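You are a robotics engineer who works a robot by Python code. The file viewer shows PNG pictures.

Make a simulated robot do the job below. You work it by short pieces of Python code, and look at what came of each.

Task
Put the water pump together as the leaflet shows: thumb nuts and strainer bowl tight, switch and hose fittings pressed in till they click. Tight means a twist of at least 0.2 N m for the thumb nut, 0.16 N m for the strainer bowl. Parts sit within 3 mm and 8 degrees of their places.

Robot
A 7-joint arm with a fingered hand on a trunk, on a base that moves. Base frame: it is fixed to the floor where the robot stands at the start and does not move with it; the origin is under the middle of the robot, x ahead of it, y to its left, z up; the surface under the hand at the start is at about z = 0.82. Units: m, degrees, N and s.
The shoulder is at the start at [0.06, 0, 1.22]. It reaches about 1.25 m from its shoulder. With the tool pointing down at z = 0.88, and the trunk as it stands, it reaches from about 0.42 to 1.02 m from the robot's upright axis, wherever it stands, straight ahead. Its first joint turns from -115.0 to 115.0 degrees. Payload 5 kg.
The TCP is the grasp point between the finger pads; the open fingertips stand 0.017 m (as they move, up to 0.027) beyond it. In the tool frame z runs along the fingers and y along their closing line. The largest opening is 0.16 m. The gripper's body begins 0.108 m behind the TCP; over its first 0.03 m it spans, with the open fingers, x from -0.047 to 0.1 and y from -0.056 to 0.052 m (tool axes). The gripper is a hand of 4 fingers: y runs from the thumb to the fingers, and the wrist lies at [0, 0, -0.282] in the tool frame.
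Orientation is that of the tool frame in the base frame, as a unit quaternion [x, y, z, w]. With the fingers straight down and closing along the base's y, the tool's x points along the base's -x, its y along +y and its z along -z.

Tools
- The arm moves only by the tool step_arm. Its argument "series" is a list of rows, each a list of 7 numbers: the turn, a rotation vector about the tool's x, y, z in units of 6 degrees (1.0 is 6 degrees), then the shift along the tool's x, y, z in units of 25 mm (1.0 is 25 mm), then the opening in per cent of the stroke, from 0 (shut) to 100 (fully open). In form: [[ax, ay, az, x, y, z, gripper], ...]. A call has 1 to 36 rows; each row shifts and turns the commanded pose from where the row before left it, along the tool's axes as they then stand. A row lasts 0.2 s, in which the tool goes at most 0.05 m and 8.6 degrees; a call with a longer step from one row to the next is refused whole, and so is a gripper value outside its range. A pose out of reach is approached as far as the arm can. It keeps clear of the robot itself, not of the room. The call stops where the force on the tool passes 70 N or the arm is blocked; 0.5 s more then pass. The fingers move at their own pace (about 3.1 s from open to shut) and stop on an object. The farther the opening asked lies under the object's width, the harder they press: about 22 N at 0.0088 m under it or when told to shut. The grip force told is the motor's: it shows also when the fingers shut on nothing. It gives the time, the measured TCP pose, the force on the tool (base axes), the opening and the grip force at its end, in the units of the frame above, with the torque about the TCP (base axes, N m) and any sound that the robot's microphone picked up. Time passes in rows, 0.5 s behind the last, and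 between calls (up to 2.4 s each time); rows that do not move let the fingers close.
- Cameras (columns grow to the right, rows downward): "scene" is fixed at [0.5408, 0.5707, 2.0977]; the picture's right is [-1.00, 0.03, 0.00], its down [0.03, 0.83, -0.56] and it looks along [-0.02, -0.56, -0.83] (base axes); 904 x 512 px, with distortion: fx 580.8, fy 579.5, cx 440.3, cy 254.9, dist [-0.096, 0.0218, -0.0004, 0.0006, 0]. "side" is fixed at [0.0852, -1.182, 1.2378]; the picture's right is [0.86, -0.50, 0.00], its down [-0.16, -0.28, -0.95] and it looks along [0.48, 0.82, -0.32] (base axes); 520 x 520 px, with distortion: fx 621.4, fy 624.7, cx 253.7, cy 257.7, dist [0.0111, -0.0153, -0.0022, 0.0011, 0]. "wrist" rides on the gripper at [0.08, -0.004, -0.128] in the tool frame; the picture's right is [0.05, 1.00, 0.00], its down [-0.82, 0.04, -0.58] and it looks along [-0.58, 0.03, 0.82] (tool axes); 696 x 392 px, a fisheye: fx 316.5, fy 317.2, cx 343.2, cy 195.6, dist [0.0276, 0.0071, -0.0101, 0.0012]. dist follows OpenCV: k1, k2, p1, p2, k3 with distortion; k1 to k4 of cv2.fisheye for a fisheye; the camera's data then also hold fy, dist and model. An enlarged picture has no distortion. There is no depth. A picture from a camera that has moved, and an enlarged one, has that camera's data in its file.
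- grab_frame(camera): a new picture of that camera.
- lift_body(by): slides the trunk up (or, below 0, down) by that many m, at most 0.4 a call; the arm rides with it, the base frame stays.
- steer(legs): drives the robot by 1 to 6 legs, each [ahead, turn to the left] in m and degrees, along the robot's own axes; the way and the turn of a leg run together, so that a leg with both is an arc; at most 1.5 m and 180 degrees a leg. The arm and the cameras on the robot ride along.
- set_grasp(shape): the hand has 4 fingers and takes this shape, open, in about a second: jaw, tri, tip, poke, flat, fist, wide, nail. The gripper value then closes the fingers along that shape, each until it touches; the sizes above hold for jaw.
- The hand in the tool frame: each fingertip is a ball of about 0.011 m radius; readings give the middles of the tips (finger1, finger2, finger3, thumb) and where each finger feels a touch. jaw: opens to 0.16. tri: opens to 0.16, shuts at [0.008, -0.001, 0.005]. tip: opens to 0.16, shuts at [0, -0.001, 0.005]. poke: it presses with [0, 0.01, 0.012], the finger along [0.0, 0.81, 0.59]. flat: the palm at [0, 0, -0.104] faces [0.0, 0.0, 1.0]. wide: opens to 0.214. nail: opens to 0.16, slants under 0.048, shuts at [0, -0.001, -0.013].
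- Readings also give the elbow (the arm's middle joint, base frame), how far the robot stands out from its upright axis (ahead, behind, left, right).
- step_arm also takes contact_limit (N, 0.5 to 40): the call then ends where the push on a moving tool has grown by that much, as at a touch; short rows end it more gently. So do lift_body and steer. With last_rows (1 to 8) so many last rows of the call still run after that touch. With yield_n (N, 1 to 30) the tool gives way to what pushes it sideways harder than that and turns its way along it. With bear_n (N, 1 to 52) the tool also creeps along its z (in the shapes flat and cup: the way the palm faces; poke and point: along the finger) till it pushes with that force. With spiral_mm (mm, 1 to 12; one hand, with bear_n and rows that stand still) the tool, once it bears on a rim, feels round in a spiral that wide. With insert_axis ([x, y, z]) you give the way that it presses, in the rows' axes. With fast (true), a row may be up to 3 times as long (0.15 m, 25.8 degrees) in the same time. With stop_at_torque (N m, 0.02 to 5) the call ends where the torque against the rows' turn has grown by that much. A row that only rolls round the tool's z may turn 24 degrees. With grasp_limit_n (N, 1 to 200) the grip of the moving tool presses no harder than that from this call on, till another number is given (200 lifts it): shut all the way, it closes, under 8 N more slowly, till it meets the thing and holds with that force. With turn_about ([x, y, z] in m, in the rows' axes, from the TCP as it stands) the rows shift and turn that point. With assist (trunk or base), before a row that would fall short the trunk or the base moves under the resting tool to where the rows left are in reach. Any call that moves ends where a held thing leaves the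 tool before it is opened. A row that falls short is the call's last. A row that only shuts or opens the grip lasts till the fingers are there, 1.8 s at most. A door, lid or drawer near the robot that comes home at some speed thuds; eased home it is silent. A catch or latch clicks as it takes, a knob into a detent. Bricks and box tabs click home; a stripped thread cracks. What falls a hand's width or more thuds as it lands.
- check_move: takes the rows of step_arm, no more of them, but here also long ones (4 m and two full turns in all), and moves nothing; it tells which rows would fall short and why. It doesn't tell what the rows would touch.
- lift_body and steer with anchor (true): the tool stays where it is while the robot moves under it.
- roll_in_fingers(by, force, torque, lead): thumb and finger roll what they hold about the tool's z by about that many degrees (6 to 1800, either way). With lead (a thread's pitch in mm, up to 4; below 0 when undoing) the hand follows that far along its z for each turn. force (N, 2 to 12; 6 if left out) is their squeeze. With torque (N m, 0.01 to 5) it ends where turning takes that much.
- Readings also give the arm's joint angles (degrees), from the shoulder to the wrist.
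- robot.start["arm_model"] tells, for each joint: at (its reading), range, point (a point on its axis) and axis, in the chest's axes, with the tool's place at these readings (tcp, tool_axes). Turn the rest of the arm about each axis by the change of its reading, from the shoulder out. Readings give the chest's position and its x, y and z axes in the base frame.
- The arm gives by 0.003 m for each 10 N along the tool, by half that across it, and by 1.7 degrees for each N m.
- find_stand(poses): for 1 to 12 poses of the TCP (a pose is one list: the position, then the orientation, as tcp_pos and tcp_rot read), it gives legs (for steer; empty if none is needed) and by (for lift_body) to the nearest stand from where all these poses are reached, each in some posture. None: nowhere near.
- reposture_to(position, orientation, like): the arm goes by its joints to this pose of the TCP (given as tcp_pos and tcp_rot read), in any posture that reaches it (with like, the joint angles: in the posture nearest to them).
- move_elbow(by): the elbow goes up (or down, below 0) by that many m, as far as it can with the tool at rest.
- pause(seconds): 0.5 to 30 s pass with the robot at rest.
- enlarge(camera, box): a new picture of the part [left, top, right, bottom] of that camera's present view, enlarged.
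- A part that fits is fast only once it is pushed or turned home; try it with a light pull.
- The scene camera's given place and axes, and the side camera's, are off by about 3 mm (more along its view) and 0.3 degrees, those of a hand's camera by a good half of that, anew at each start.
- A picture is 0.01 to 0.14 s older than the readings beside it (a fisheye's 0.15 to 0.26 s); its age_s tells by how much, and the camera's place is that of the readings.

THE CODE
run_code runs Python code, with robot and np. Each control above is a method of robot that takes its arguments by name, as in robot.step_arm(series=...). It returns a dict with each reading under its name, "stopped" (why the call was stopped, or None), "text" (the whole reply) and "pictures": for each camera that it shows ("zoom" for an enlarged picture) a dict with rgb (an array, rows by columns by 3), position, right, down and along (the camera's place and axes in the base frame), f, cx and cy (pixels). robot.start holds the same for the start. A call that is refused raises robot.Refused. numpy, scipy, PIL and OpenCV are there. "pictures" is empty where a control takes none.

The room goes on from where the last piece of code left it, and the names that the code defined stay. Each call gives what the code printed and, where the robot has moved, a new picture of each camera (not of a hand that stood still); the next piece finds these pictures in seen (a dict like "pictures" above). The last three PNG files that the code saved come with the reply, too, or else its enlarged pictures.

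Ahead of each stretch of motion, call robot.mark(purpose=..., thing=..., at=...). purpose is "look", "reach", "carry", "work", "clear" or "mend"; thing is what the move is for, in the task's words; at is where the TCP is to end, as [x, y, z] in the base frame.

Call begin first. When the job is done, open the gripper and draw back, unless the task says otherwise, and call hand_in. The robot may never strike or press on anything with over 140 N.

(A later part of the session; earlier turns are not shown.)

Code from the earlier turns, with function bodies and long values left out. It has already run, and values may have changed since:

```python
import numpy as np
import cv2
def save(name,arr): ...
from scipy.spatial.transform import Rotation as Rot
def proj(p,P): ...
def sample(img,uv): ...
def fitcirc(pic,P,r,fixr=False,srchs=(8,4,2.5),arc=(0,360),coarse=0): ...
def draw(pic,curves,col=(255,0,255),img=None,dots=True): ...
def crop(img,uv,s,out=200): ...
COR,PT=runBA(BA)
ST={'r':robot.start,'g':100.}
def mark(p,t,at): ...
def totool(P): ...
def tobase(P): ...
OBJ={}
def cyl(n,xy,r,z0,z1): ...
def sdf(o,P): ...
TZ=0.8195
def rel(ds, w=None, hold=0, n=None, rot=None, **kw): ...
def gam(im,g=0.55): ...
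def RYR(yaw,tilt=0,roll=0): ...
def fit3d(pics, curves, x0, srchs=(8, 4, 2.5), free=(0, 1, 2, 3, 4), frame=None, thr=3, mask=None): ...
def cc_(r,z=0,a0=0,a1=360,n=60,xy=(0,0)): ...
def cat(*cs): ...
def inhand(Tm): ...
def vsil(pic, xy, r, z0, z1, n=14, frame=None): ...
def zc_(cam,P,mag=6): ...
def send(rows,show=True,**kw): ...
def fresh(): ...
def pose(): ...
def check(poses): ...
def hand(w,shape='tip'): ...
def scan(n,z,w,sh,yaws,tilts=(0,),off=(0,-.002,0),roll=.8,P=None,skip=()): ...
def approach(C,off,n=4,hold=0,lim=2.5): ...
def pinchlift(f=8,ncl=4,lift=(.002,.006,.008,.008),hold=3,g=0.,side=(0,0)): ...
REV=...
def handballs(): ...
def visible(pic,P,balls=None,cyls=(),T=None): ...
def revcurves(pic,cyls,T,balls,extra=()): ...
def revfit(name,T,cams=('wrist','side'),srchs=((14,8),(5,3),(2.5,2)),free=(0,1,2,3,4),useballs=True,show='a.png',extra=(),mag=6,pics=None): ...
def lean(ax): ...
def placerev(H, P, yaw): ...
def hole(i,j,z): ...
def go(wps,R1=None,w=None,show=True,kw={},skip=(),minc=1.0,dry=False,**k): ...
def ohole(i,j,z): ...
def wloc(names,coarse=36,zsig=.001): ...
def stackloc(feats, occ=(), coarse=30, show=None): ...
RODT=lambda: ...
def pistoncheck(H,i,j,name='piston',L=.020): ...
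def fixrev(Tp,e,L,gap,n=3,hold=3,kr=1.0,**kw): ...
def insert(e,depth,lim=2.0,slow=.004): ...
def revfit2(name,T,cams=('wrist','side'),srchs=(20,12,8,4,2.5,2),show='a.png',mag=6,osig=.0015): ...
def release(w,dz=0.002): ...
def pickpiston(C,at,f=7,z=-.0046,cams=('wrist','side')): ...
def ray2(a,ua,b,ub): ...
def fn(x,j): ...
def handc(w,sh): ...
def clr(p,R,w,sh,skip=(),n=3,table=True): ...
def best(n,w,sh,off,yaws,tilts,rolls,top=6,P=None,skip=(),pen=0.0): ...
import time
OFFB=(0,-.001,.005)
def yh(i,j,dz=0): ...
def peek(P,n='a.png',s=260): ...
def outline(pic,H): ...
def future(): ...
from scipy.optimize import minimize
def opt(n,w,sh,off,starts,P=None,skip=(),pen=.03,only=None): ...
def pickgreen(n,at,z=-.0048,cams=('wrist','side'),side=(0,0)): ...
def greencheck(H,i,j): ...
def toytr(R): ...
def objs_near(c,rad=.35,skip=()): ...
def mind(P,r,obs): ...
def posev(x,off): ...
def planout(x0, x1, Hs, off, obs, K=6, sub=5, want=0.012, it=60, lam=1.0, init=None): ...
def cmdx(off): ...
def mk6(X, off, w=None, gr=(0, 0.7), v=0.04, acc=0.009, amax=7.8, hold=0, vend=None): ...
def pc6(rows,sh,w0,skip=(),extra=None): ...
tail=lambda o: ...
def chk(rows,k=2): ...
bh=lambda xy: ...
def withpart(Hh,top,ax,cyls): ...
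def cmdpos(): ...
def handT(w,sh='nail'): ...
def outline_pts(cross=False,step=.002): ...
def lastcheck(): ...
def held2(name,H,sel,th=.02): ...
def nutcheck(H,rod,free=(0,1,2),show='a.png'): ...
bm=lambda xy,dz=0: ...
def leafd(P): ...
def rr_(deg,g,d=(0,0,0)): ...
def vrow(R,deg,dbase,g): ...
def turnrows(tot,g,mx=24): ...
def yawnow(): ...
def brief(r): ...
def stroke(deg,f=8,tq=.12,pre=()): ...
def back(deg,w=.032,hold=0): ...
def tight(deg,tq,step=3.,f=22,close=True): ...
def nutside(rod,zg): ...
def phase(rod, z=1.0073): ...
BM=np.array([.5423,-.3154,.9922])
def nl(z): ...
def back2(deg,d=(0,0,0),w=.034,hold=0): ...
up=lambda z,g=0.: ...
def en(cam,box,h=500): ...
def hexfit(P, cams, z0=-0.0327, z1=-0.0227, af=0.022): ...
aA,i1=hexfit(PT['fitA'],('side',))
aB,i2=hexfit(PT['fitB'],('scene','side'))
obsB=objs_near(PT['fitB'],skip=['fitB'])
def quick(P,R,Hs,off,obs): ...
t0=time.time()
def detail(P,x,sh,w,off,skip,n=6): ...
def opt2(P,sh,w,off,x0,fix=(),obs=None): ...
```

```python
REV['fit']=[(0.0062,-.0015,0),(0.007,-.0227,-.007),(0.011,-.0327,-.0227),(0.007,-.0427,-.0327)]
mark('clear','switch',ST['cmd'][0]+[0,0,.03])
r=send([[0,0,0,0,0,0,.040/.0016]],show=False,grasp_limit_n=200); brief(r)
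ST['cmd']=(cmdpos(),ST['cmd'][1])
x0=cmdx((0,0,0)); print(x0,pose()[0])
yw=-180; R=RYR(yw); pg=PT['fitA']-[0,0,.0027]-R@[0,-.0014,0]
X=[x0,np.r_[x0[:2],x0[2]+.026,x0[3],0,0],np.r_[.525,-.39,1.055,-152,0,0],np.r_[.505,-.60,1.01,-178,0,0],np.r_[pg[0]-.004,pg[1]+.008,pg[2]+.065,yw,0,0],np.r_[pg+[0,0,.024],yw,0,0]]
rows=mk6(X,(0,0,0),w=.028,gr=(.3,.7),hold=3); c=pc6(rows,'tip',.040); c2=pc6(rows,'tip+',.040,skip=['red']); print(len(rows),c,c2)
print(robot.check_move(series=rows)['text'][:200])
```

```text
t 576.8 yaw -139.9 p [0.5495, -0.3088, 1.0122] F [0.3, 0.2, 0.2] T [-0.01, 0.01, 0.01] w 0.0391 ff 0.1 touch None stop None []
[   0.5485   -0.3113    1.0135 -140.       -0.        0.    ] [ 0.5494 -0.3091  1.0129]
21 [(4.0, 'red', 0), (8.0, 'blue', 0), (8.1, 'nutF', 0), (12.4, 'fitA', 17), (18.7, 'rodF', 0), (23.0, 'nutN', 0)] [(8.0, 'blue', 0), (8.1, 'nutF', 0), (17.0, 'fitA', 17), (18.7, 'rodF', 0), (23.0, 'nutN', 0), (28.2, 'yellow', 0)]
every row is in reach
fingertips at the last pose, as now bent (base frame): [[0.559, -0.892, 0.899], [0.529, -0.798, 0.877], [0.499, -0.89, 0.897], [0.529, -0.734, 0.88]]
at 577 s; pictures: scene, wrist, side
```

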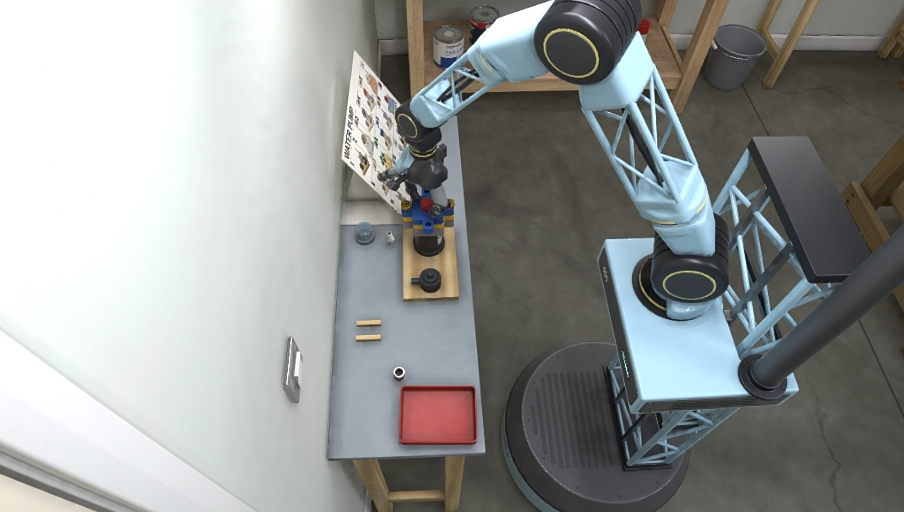

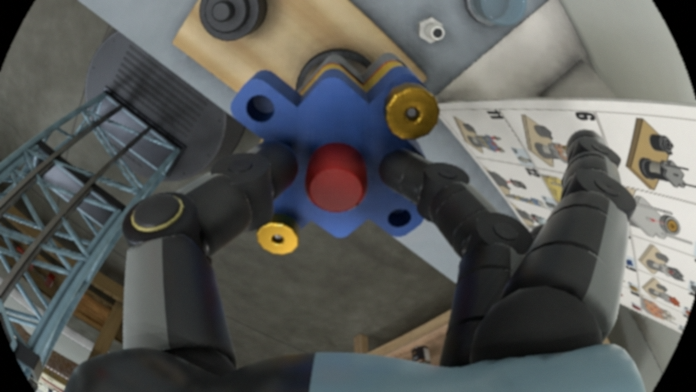

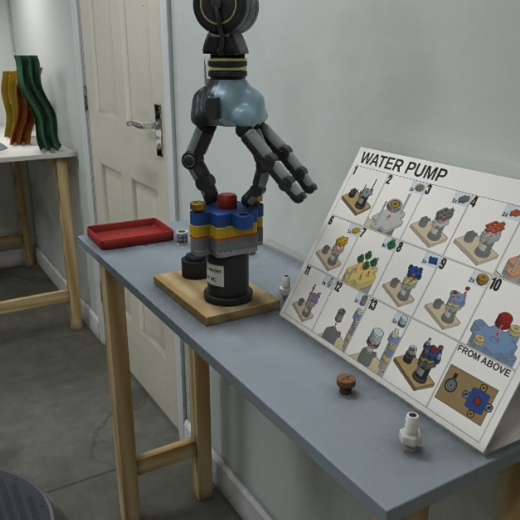

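```python
mark('reach','hose fitting',pg)
r=send(rows)
wloc(['fitA'])
Tw=revfit('fit',(PT['fitA'],np.eye(3)),cams=('wrist',),srchs=((8,5),(4,3),(2.5,2)),free=(0,1),show='a.png')
print('fitA in tool',totool(PT['fitA'])*1000); peek(PT['fitA']-[0,0,.01],'b.png')
```

```text
t 581.1 p [ 0.5307 -0.767   0.8852] ypr [-179.6     0.22    0.15] F [0.1, -0.1, 0.0] T [0.05, 0.02, 0.02] w 0.0277 ff 0.1 stop None
    mean force: [0.1, 0.01, -0.11]
    fingertips: [[0.0308, 0.1227, -0.0128], [0.0, 0.0248, 0.0061], [-0.0298, 0.1231, -0.0131], [-0.0001, -0.0268, 0.0038]]
    joint angles: [48.8, 70.3, -23.4, 52.3, 25.4, 61.2, 19.7]
    joints allow a turn about the tool's z of: [160.0, -220.0]
    meas-cmd mm [ 3.4 -0.1  1.7] cmd ypr [180.   0.   0.]
  no fitA 0.43
wloc [] [0. 0. 0.] res []
true-cmd [ 3.4 -0.1  1.7]
fit top [ 0.5271 -0.7655  0.8622] lean xy deg [0. 0.] q 0.31 views 1 in tool [-3.7 -1.6 23. ]
fitA in tool [-3.4303 -1.5903 22.9702]
at 581 s; pictures: scene, wrist, side, a.png, b.png
```

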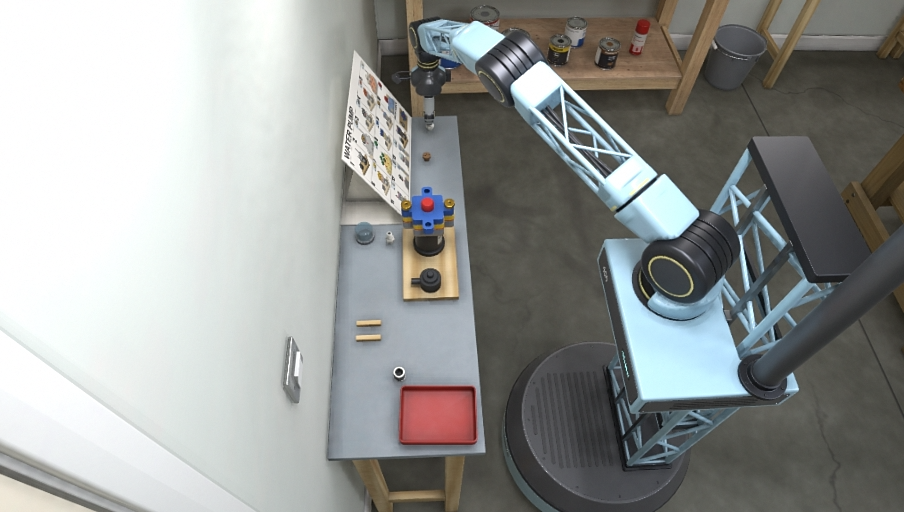

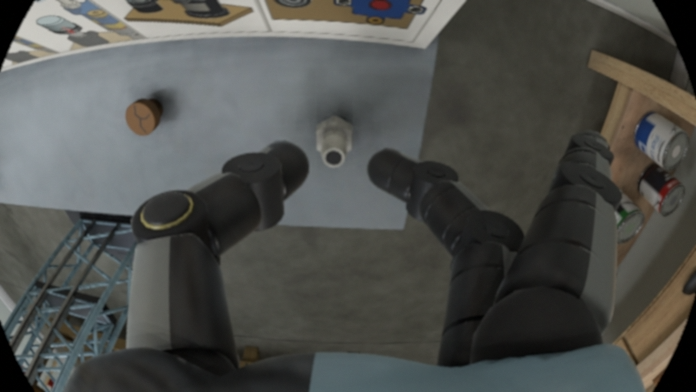

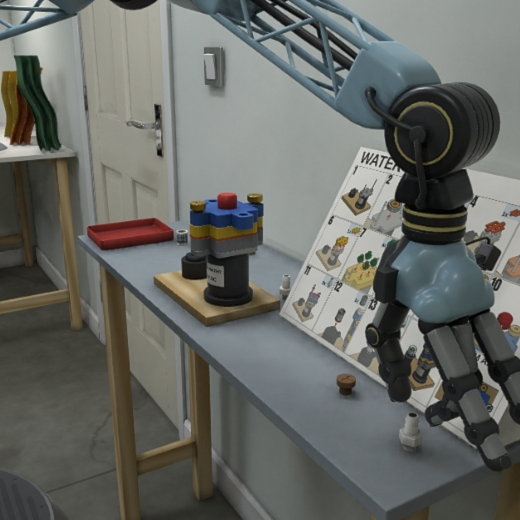

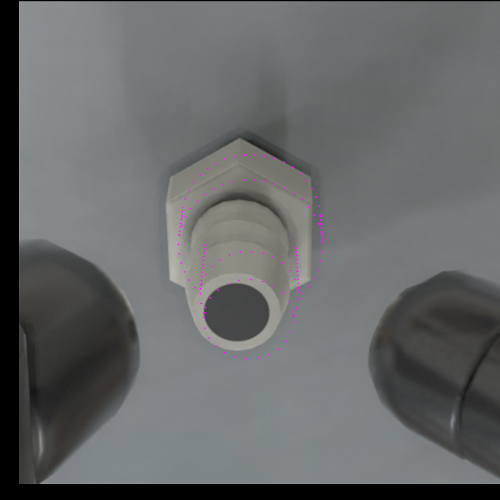

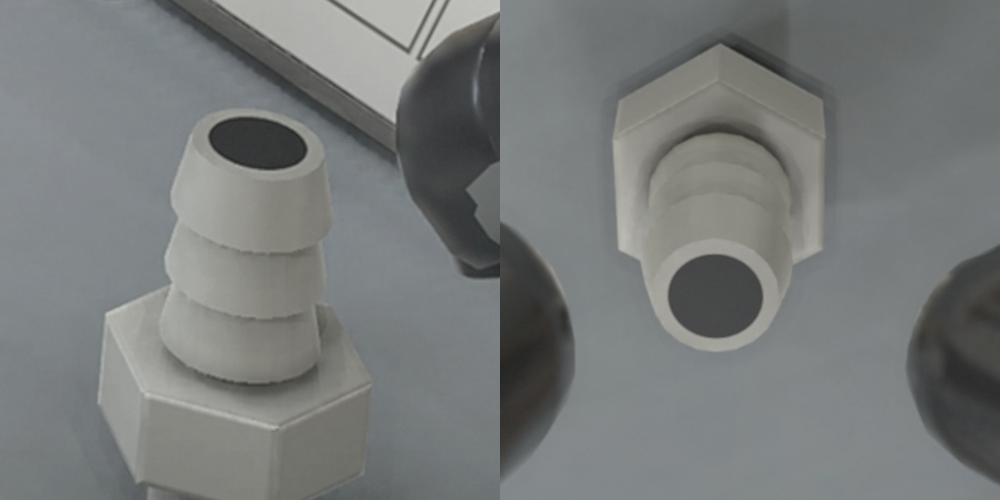

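```python
FZ1,FZ0,FL=-.0227,-.0327,.0427
def fitcurves(pic,T,balls):
    V=np.array([[np.cos(t),np.sin(t),0] for t in np.radians(30+60*np.arange(7))])*.022/np.sqrt(3); cs=[cc_(.0044,0,n=36),cc_(.0059,0,n=36)]
    c=T[1].T@(pic['position']-T[0]); face=[(V[i]+V[i+1])@(c-[0,0,FZ1]-V[i])>0 for i in range(6)]
    u=np.linspace(.15,.85,7)[:,None]
    for i in range(6):
        e=V[i+1]-V[i]; t=np.tile(e/np.linalg.norm(e),(7,1))
        cs.append((V[i]+u*e+[0,0,FZ1],t))
        if face[i]: cs.append((V[i]+u*e+[0,0,FZ0],t))
        if face[i] or face[i-1]: cs.append((V[i]+[0,0,FZ0]+u*[0,0,FZ1-FZ0],np.tile([0,0,1.],(7,1))))
    cs.append(vsil(pic,(0,0),.007,-.0405,-.0335,n=7,frame=T))
    P,Tn=cat(*cs); ok=visible(pic,P@T[1].T+T[0],balls,[(.0068,-.0227,-.004),(.0105,FZ0+.0003,FZ1-.0003)],T); return P[ok],Tn[ok]
def fitfit(T,cams=('wrist',),free=(0,1,5),srchs=((8,5),(4,3),(2.5,2)),show='a.png',coarse=.004,zmin=None):
    mid=T[0]-T[1][:,2]*.018; pics=[zc_(c,mid) for c in cams]; balls=handballs(); x=np.r_[T[0],Rot.from_matrix(T[1]).as_euler('xyz')]
    def curves(T):
        out=[]
        for p in pics:
            P,Tn=fitcurves(p,T,balls)
            if zmin is not None: k=(P@T[1].T+T[0])[:,2]>zmin; P,Tn=P[k],Tn[k]
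            out.append((P,Tn))
        return out
    if coarse:
        g=np.arange(-coarse,coarse+1e-6,.00025); D=np.array([[a,b,0] for a in g for b in g]); s=np.zeros(len(D))
        for pic,(Q,Tn) in zip(pics,curves(T)):
            if len(Q)<8: continue
            img=cv2.GaussianBlur(pic['rgb'].astype(np.float32),(0,0),2.0); Q=Q@T[1].T+T[0]; Tn=Tn@T[1].T
            uv=proj(pic,Q); t=proj(pic,Q+1e-4*Tn)-uv; t/=np.linalg.norm(t,axis=1)[:,None]; n=np.stack([t[:,1],-t[:,0]],1)
            U=proj(pic,(Q[None]+D[:,None]).reshape(-1,3)).reshape(len(D),-1,2); s+=np.sqrt(np.minimum(np.linalg.norm(sample(img,U+1.5*n)-sample(img,U-1.5*n),axis=2),40)).sum(1)
        x[:3]+=D[s.argmax()]; T=(x[:3].copy(),T[1])
    for s in srchs:
        cur=curves(T); use=[i for i,c in enumerate(cur) if len(c[0])>8]
        T,x,q,ims=fit3d([pics[i] for i in use],[cur[i] for i in use],x,srchs=s,free=free,thr=1.2)
    print('fit top',T[0],'lean',np.round(np.degrees(T[1][:2,2]),2),'flat',round(np.degrees(np.arctan2(T[1][1,0],T[1][0,0]))%60,1),'q',round(q,2),'in tool',np.round(totool(T[0])*1000,1))
    if show: save(show,np.hstack([gam(crop(im,proj(pics[i],mid)[0],.06*pics[i]['f']/np.linalg.norm(mid-pics[i]['position']),500),.7) for im,i in zip(ims,use)]))
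    return T
Rz=lambda a: Rot.from_euler('z',a,degrees=True).as_matrix()
Tsd=fitfit((PT['fitA'],Rz(31)),cams=('side',),free=(0,2,5),coarse=0,show='b.png')
Tw=fitfit((PT['fitA'],Rz(31)))
Tw2=fitfit(Tw,free=(0,1,2,5),coarse=0,show=None)
```

```text
fit top [ 0.5274 -0.7655  0.8622] lean [0. 0.] flat 30.5 q 0.74 in tool [-3.5 -1.6 23. ]
fit top [ 0.528  -0.7638  0.8622] lean [0. 0.] flat 33.4 q 0.72 in tool [-2.8 -3.2 23. ]
fit top [ 0.5276 -0.7638  0.8615] lean [0. 0.] flat 33.1 q 0.75 in tool [-3.2 -3.2 23.7]
at 581 s; pictures: b.png, a.png
```

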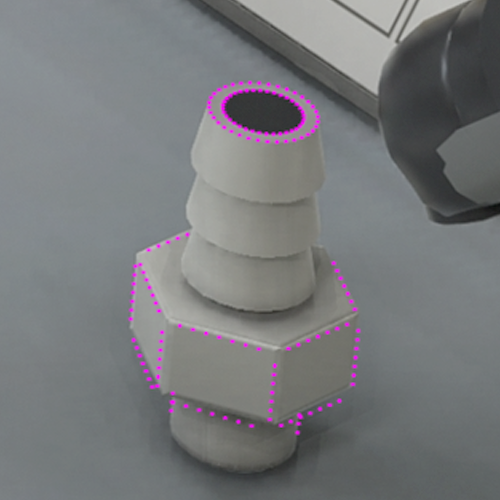

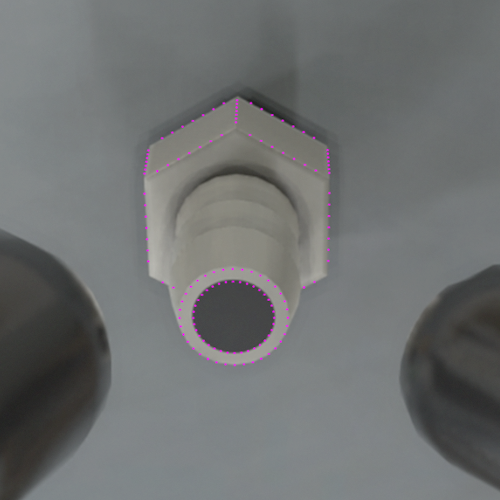

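```python
FZ1,FZ0,FL=-.0222,-.032,.042
R=ST['cmd'][1]; d=R@np.array([-.0026,-.0019,.0233+.0027])
r=rel([(d*[1,1,0]+[0,0,-.008],2),((0,0,d[2]+.010),3),((0,0,-.002),1)],w=.024,hold=2)
Tw=fitfit((tobase([0,-.001,-.0027]),Rz(33.3)),free=(0,1,2),coarse=.003)
```

```text
t 582.8 p [ 0.5261 -0.7655  0.8585] ypr [-179.48    0.36    0.12] F [0.2, -0.1, -0.5] T [0.02, 0.02, 0.01] w 0.026 ff 0.1 stop None
    mean force: [0.38, 0.2, -0.26]
    fingertips: [[0.0301, 0.1217, -0.0129], [-0.0006, 0.023, 0.0061], [-0.0294, 0.1216, -0.0116], [0.0004, -0.0249, 0.004]]
    joint angles: [49.1, 71.7, -22.9, 52.7, 25.6, 59.3, 19.3]
    joints allow a turn about the tool's z of: [160.0, -220.0]
    meas-cmd mm [ 1.4 -0.5  1. ] cmd ypr [180.   0.   0.]
fit top [ 0.528  -0.7632  0.8616] lean [0. 0.] flat 33.3 q 0.88 in tool [ 1.9 -2.3 -3.1]
at 583 s; pictures: scene, wrist, side, a.png
```

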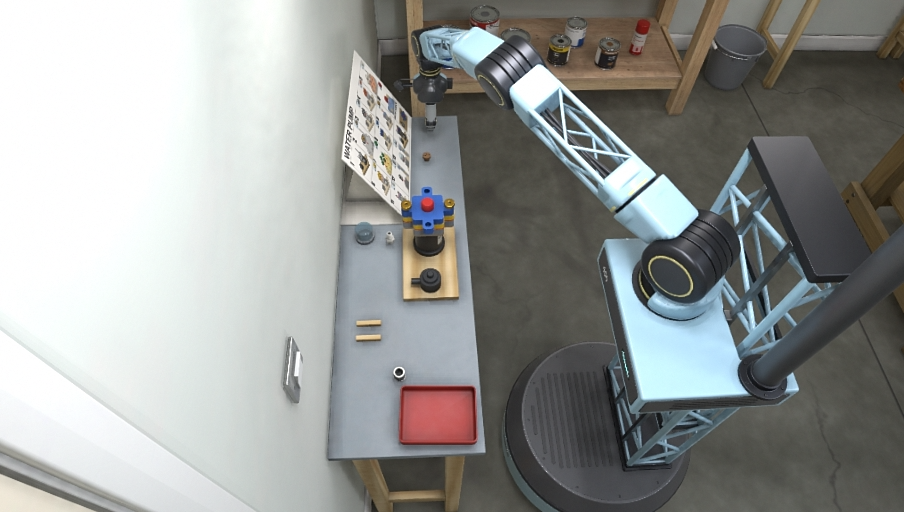

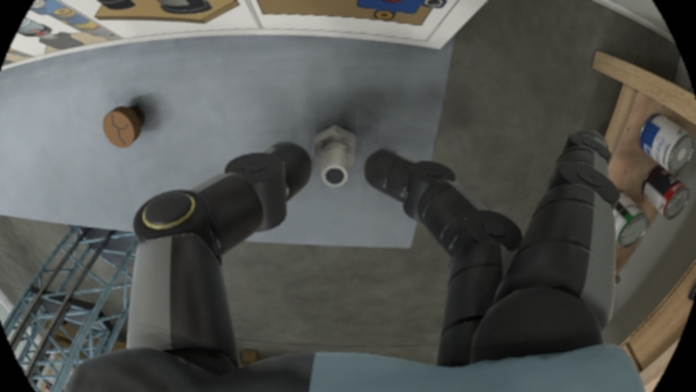

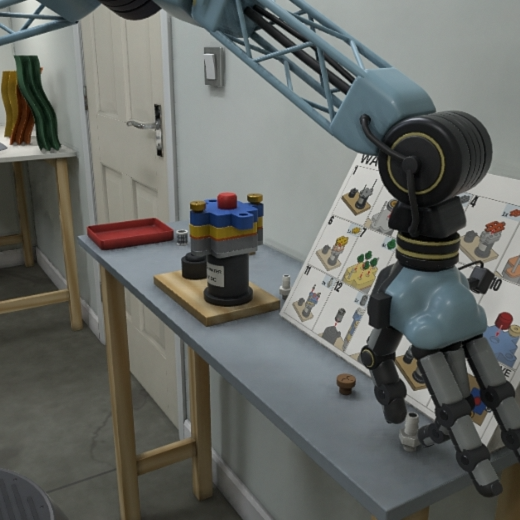

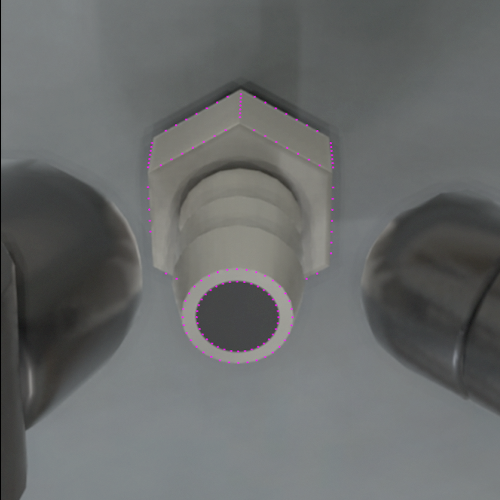

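```python
def balloutline(pic,C,r,n=72):
    v=C-pic['position']; D=np.linalg.norm(v); v/=D; a=np.cross(v,[0,0,1.]); a/=np.linalg.norm(a); b=np.cross(v,a); t=np.linspace(0,2*np.pi,n,endpoint=False)
    return C-v*r*r/D+r*np.sqrt(1-r*r/D/D)*(np.cos(t)[:,None]*a+np.sin(t)[:,None]*b)
ft_=np.array(ST['r']['fingertips']); pic=zc_('wrist',tobase([0,0,.004]),5)
im=draw(pic,[balloutline(pic,tobase(ft_[1]),.011),balloutline(pic,tobase(ft_[3]),.013),Tw[0]-[0,0,.008]+cc_(.007,0,n=40)[0]])
save('a.png',cv2.resize(gam(im,.6),(1000,1000)))
```

```text
at 583 s; pictures: a.png
```

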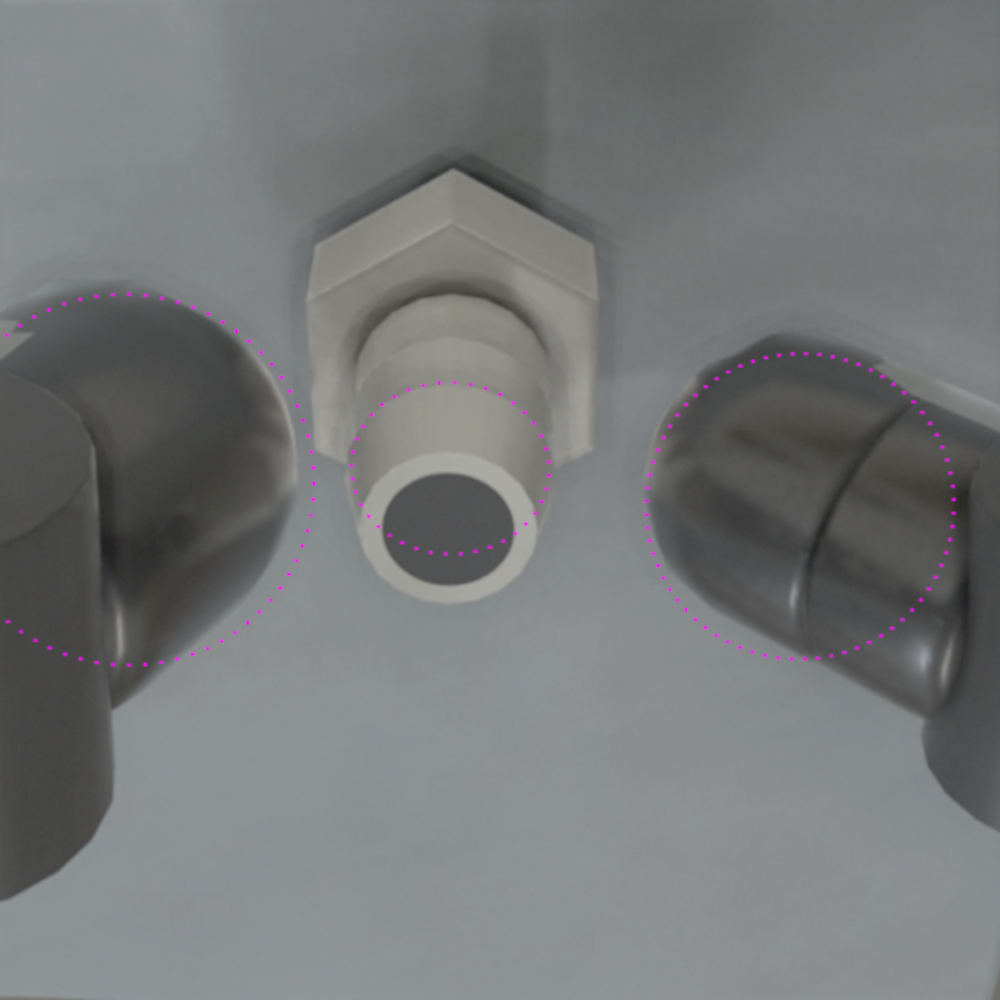

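```python
d=ST['cmd'][1]@np.array([.0009,-.0012,0])
r=rel([(d,1)],w=.020,hold=2)
Tw=fitfit((tobase([0.0007,-.001,-.003]),Rz(33.3)),free=(0,1,2),coarse=.003)
```

```text
t 583.8 p [ 0.5276 -0.7653  0.8594] ypr [-179.54    0.35    0.15] F [0.3, -0.1, 0.5] T [0.01, -0.03, -0.01] w 0.0207 ff 0.0 stop None
    mean force: [0.14, 0.02, 0.06]
    fingertips: [[0.0301, 0.1209, -0.0114], [0.0002, 0.0167, 0.0061], [-0.0297, 0.1243, -0.0139], [0.0004, -0.0208, 0.0026]]
    joint angles: [49.1, 71.6, -22.9, 52.7, 25.6, 59.3, 19.3]
    joints allow a turn about the tool's z of: [160.0, -220.0]
    meas-cmd mm [ 1.9 -1.5  1.9] cmd ypr [180.   0.   0.]
fit top [ 0.5288 -0.7635  0.8624] lean [0. 0.] flat 33.3 q 0.91 in tool [ 1.2 -1.7 -2.9]
at 584 s; pictures: scene, wrist, side, a.png
```

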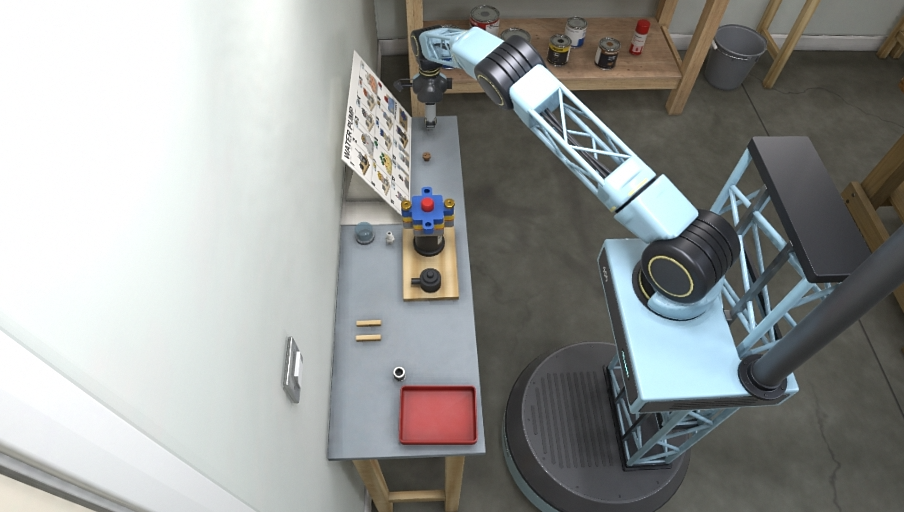

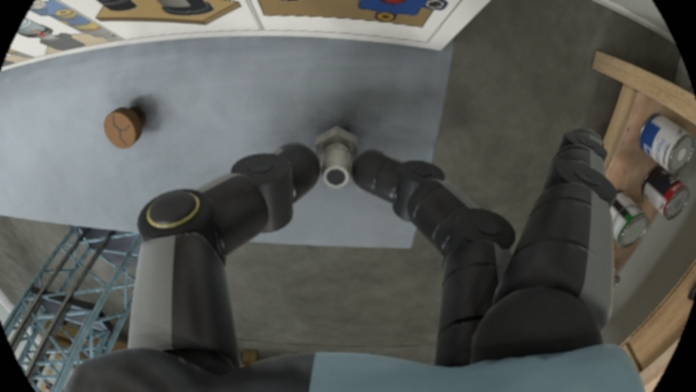

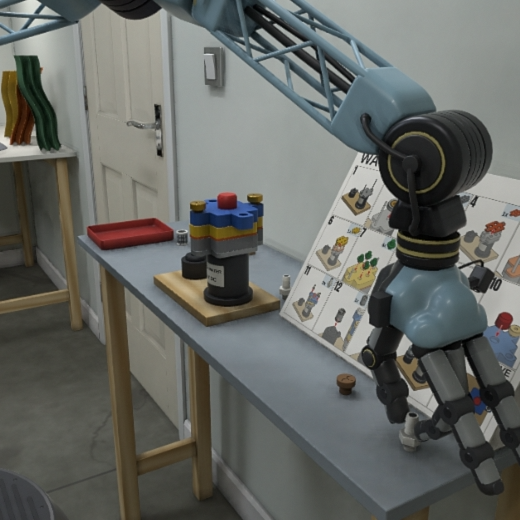

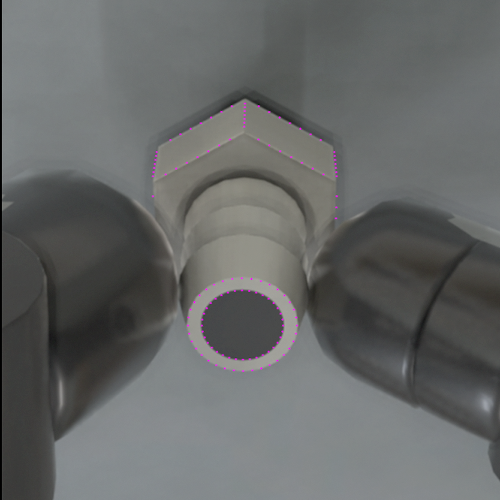

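```python
PA=bm((0,-.052)); PB=bm((0,.052))
mark('carry','hose fitting',PA+[0,0,.035])
r=pinchlift(f=7,ncl=5,lift=(.002,.004,.006),hold=3)
OBJ['fitA']=[]
Tw=fitfit((tobase([0.001,-.0017,-.003]),Rz(33.3)),free=(0,1,2,3,4,5),coarse=.003)
peek(Tw[0]-[0,0,.02],'b.png')
```

```text
t 586.8 p [ 0.5277 -0.765   0.8704] ypr [-179.42    0.32    0.11] F [0.0, -0.5, 0.6] T [-0.01, -0.05, -0.02] w 0.0105 ff 7.0 stop None
    mean force: [0.1, -0.11, 0.29]
    fingertips: [[0.0298, 0.108, -0.0014], [0.0007, 0.0135, 0.0052], [-0.0299, 0.095, 0.0034], [0.0002, -0.0183, 0.0042]]
    touch: [-, [0.0012, 0.0057, 0.0059], -, [-0.0001, -0.0087, 0.0048]]
    joint angles: [48.9, 70.8, -23.0, 53.2, 25.5, 59.8, 19.4]
    joints allow a turn about the tool's z of: [160.0, -220.0]
    meas-cmd mm [ 2.  -1.3  1. ] cmd ypr [180.   0.   0.]
fit top [ 0.5297 -0.764   0.8752] lean [ 0.81 -0.75] flat 35.8 q 0.77 in tool [ 2.1 -1.  -4.8]
at 587 s; pictures: scene, wrist, side, a.png, b.png
```

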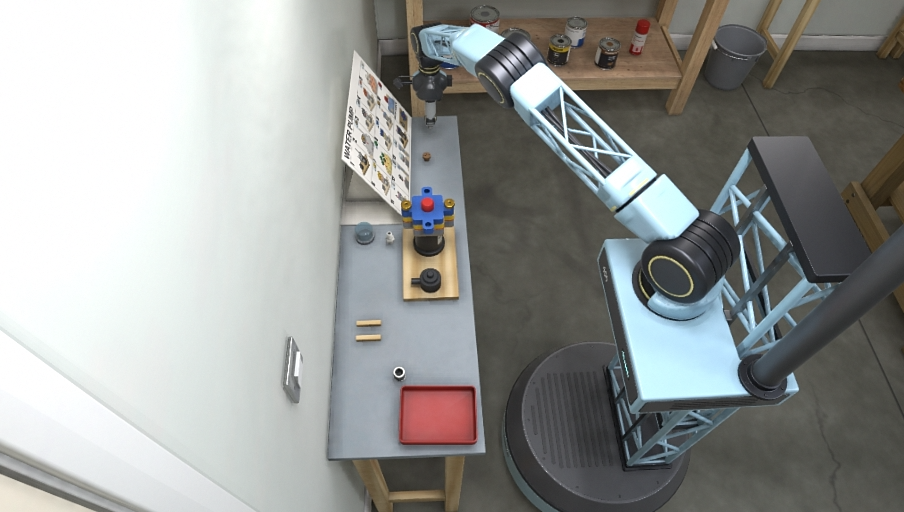

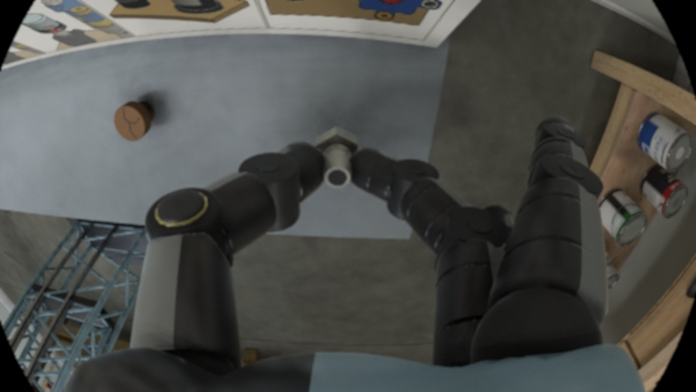

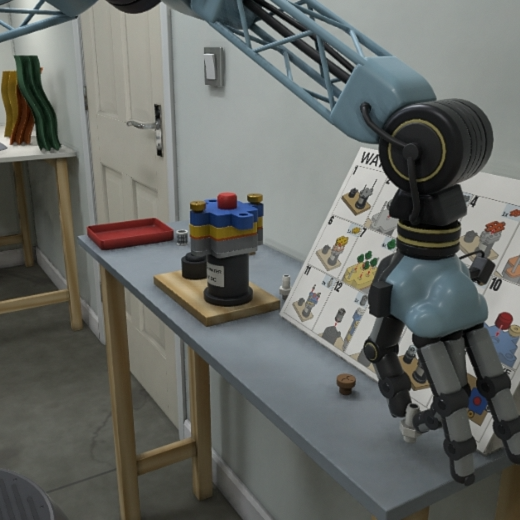

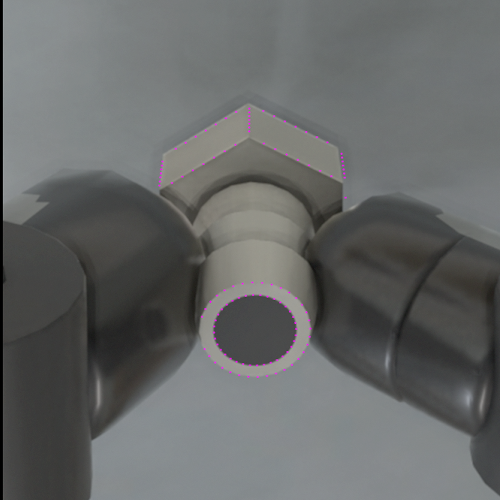

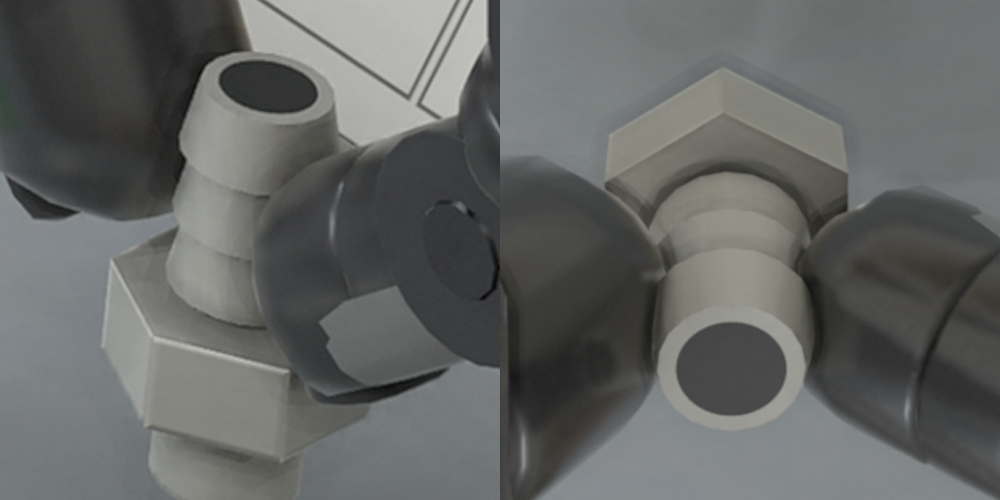

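```python
Hf=inhand(Tw); Hf=(np.array([.0015,-.0012,-.004]),Hf[1]); off=Hf[0]; x0=cmdx(off); x0[3]=x0[3]-360 if x0[3]>0 else x0[3]; print(x0)
tg=PA+[0,0,FL+.004]
X=[x0,np.r_[.518,-.73,.93,-178,0,0],np.r_[.512,-.52,1.055,-150,0,0],np.r_[tg[0]-.003,tg[1]-.02,tg[2]+.018,-128,0,0],np.r_[tg,-125,0,0]]
rows=mk6(X,off,hold=3,vend=(.004,.006)); c=pc6(rows,'tip+',.0105); print(len(rows),c)
def partclear(rows,off,L,r_,obs,last=8):
    p,R=ST['cmd']; m=[]
    for rw in rows[:len(rows)-last]:
        p=p+R@np.array(rw[3:6])*.025; R=R@Rot.from_rotvec(np.radians(np.array(rw[:3])*6)).as_matrix(); Q=p+R@off-np.array([[0,0,z] for z in np.linspace(r_*.5,L-r_*.5,4)])
        m.append(mind(Q,np.full(4,r_),obs).min())
    return np.round(np.array(m)*1000)
print(partclear(rows,off,FL,.012,objs_near(BM,.6),5))
assert c[0][0]>5
r=send(rows)
p,R=pose()
peek(PA+[0,0,.012],'b.png')
```

```text
[   0.5272   -0.7626    0.8734 -180.       -0.        0.    ]
23 [(20.7, 'red', 19), (24.9, 'blue', 19), (36.2, 'table', 0), (36.6, 'nutN', 19), (40.4, 'leaflet', 19), (45.3, 'yellow', 19)]
[ 13.  27.  48.  74.  93. 108. 127. 138. 146. 134.  97.  62.  38.  24.  17.  13.   8.   4.]
t 591.6 p [ 0.5429 -0.3697  1.0347] ypr [-125.13   -0.06    0.06] F [1.2, 0.8, -0.1] T [0.04, 0.03, 0.0] w 0.0104 ff 6.9 stop None
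    mean force: [0.18, 0.28, -0.02]
    fingertips: [[0.0297, 0.1083, -0.0025], [0.0007, 0.0135, 0.0052], [-0.0302, 0.094, 0.0036], [0.0002, -0.0183, 0.0042]]
    touch: [-, [0.0023, 0.006, 0.0057], -, [0.0011, -0.0056, 0.0046]]
    joint angles: [25.6, 29.1, -14.7, 111.1, 10.8, 40.9, -11.6]
    joints allow a turn about the tool's z of: [230.0, -220.0]
    meas-cmd mm [ 0.1 -0.4  0.5] cmd ypr [-125.    0.    0.]
at 592 s; pictures: scene, wrist, side, b.png
```

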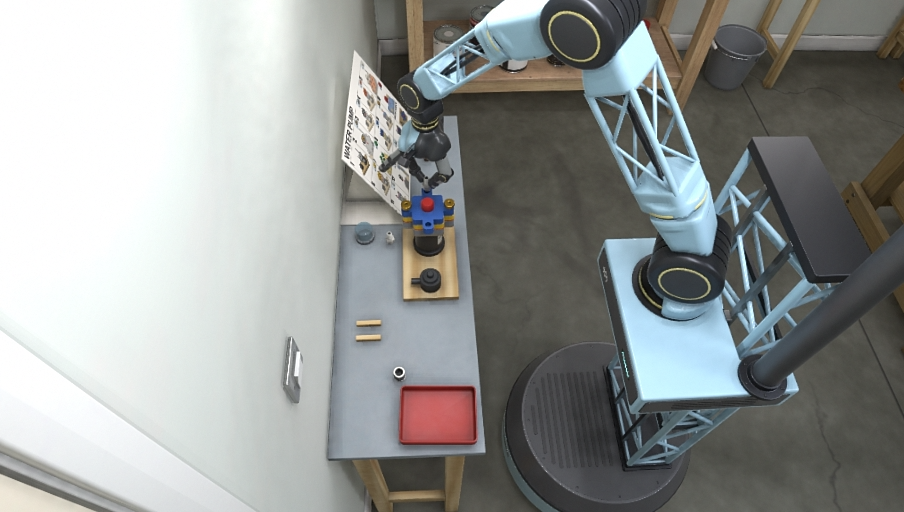

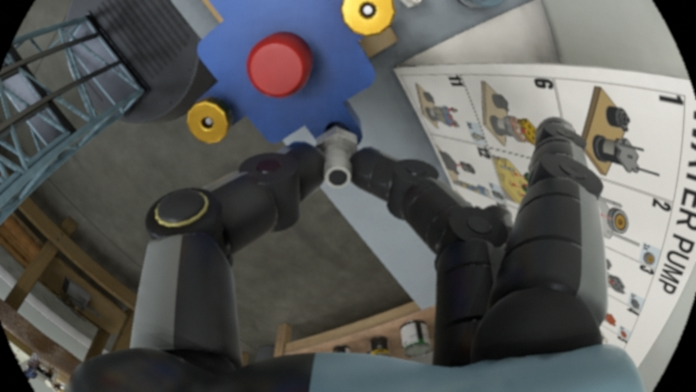

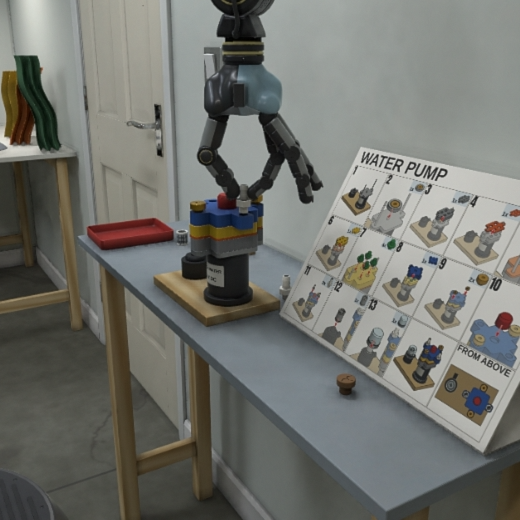

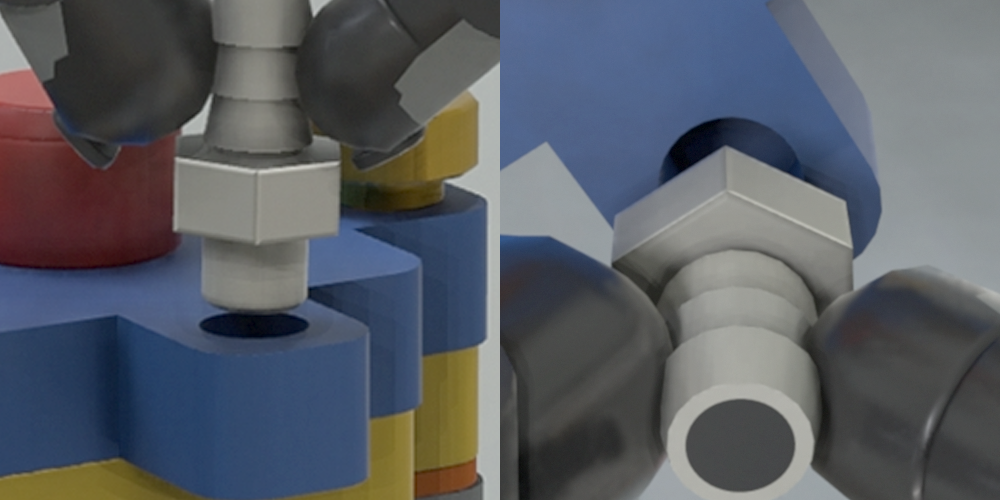

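```python
def fitcheck(Hf,hole,ft,cams=('wrist','side','scene')):
    p,R=pose(); Tn=(p+R@Hf[0],R@Hf[1])
    stackloc(ft,[(Tn,REV['fit'])],show='b.png')
    p,R=pose(); Tn=(p+R@Hf[0],R@Hf[1])
    Tp=fitfit(Tn,cams=cams,free=(0,1,2,3,4,5),coarse=.002)
    e=Tp[0]-Tp[1][:,2]*FL-hole; print('stem bottom - hole',np.round(e*1000,2),'side lat',round(e@[.86,-.5,0]*1000,2)); return Tp,e
ft=[(PA,.00737),(np.r_[BM[:2],1.0141],.013),(np.r_[PT['rodN'][:2],1.0071],.004)]
Tp,e=fitcheck(Hf,PA,ft)
pic=zc_('side',PA); print(fitcirc(pic,PA,.00737,fixr=True,coarse=6,srchs=(3,2)),PA)
```

```text
stackloc [-0.49  1.65 -1.77] q 0.67 n 3 true-cmd [ 0.6 -2.   2.3]
fit top [ 0.5431 -0.3702  1.0388] lean [ 2.23 -1.07] flat 28.9 q 0.74 in tool [ 0.8 -0.9 -2.3]
stem bottom - hole [-1.1  -1.98  4.62] side lat 0.05
(array([ 0.5422, -0.3681,  0.9922]), 0.00737, 0.9861111111111112) [ 0.5426 -0.3674  0.9922]
at 592 s; pictures: b.png, a.png
```

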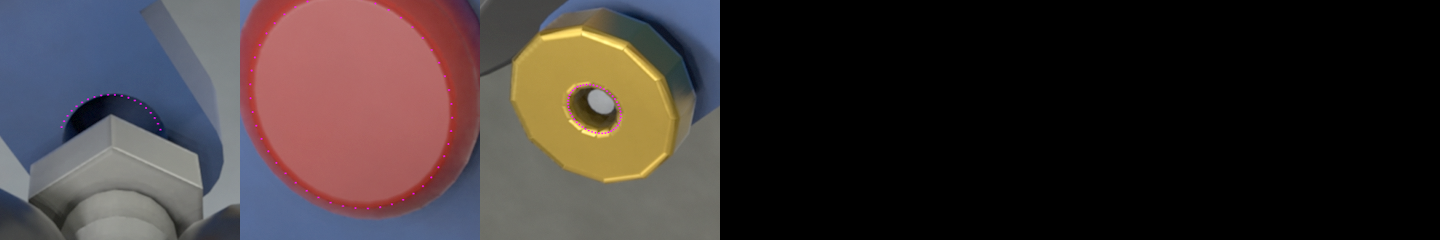

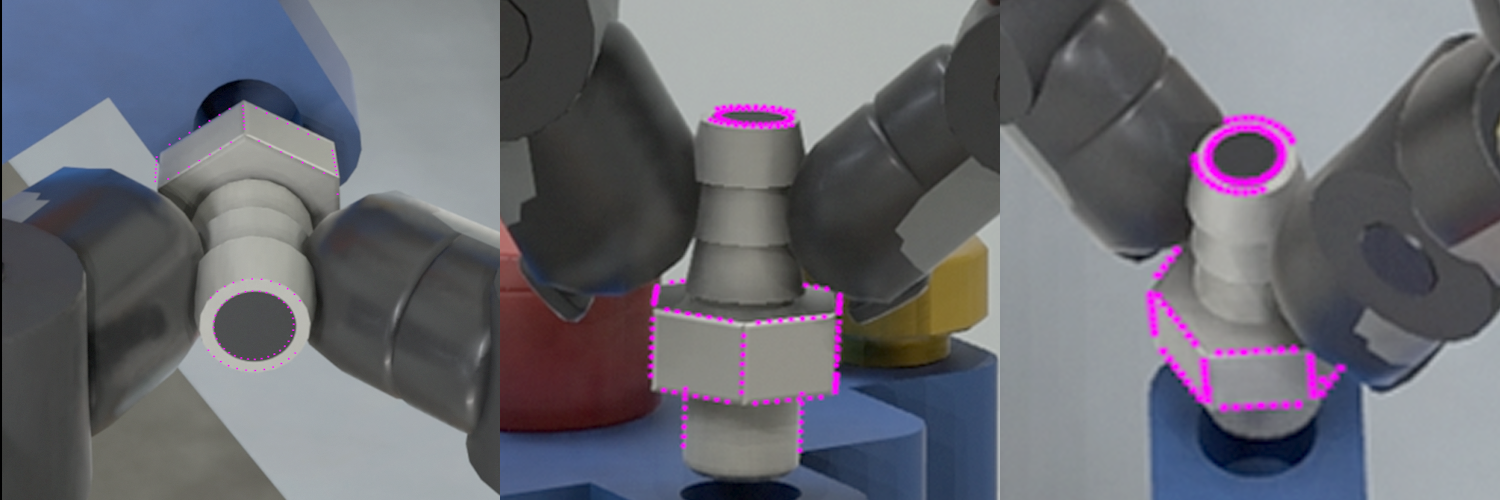

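```python
def holefit(C,r_,occT,cams=('side','scene'),occ=None):
    pics=[zc_(c,C) for c in cams]; cur=[]; balls=handballs()
    for pic in pics:
        Q,Tn=cc_(r_,0,n=48); ok=visible(pic,Q+C,balls)&visible(pic,Q+C,None,occ or [(.0075,-.042,0),(.0130,FZ0,FZ1)],occT); cur.append((Q[ok],Tn[ok]))
    use=[i for i,c in enumerate(cur) if len(c[0])>8]
    T,y,q,ims=fit3d([pics[i] for i in use],[cur[i] for i in use],np.r_[C,0,0,0],srchs=(6,3,2),free=(0,1,2) if len(use)>1 else (0,1),thr=1.2)
    save('b.png',np.hstack([gam(crop(im,proj(pics[i],C)[0],.04*pics[i]['f']/np.linalg.norm(C-pics[i]['position']),400),.6) for im,i in zip(ims,use)])); print('hole',y[:3],q,[len(c[0]) for c in cur]); return y[:3]
Tq=fitfit(Tp,cams=('side','scene'),free=(0,1,2,3,4,5),coarse=0)
h=holefit(PA,.00737,Tq)
print('stem bottom - hole',np.round((Tq[0]-Tq[1][:,2]*FL-h)*1000,2))
Tw=fitfit(Tq,cams=('wrist',),free=(0,1),coarse=.003,show=None); hw=holefit(PA,.00737,Tw,cams=('wrist',))
print('wrist: stem bottom - hole',np.round((Tw[0]-Tw[1][:,2]*FL-hw)*1000,2))
```

```text
fit top [ 0.5429 -0.3696  1.0387] lean [2.01 0.02] flat 30.1 q 0.86 in tool [ 1.2 -1.4 -2.3]
hole [ 0.5427 -0.3674  0.992 ] 0.9746835443037974 [48, 31]
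stem bottom - hole [-1.26 -2.2   4.75]
fit top [ 0.5432 -0.3702  1.0387] lean [2.01 0.02] flat 30.1 q 0.59 in tool [ 0.9 -0.8 -2.3]
hole [ 0.5432 -0.3677  0.9922] 1.0 [20]
wrist: stem bottom - hole [-1.49 -2.51  4.54]
at 592 s; pictures: a.png, b.png
```

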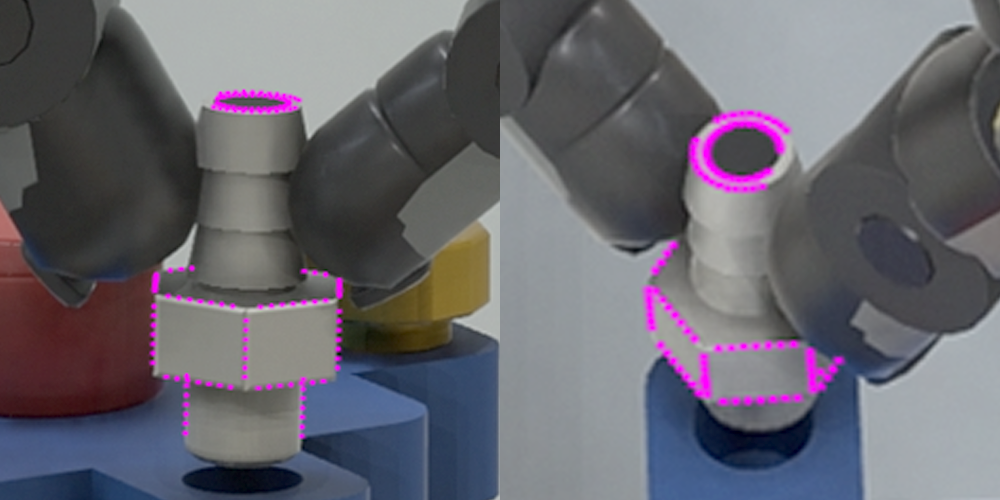

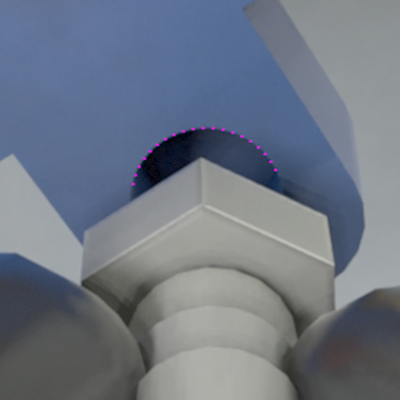

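```python
r=rel([((0,.0018,-.0012),2),((0,0,-.002),2),((0,0,-.0125),8)],rot=(-.3,-2.0,0),hold=1,contact_limit=2.5)
Tq=fitfit((tobase([.0012,-.0014,-.003]),Rz(30)),cams=('side','scene'),free=(0,1,2,3,4,5),coarse=.003,zmin=.9935); print((Tq[0]-PA)*1000)
peek(PA+[0,0,.012],'b.png')
```

```text
t 594.8 p [ 0.5407 -0.3669  1.0212] ypr [-124.81    1.12    1.93] F [-0.6, -0.4, -0.1] T [-0.01, 0.01, 0.02] w 0.0101 ff 7.0 stop stopped in row 13: the force on the tool changed by as much as was asked; the commanded pose now lies on the row's line, as far along as the tool got
    fingertips: [[0.0297, 0.1083, -0.0025], [0.0, 0.0149, 0.0055], [-0.0302, 0.094, 0.0036], [0.0002, -0.0183, 0.0042]]
    touch: [-, [0.0022, 0.0071, 0.0056], -, [-0.0005, -0.0074, 0.0037]]
    joint angles: [27.2, 29.3, -13.2, 113.0, 12.8, 37.1, -14.0]
    joints allow a turn about the tool's z of: [230.0, -220.0]
    heard: snap
    stopped in row 13: the force on the tool changed by as much as was asked; the commanded pose now lies on the row's line, as far along as the tool got
    meas-cmd mm [-2.   0.6  0. ] cmd ypr [-124.99    0.9     1.81]
fit top [ 0.5428 -0.3674  1.0242] lean [0.79 1.47] flat 30.6 q 0.92 in tool [ 0.8  2.1 -3. ]
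[ 0.2093  0.0098 32.0268]
at 595 s; pictures: scene, wrist, side, a.png, b.png
```

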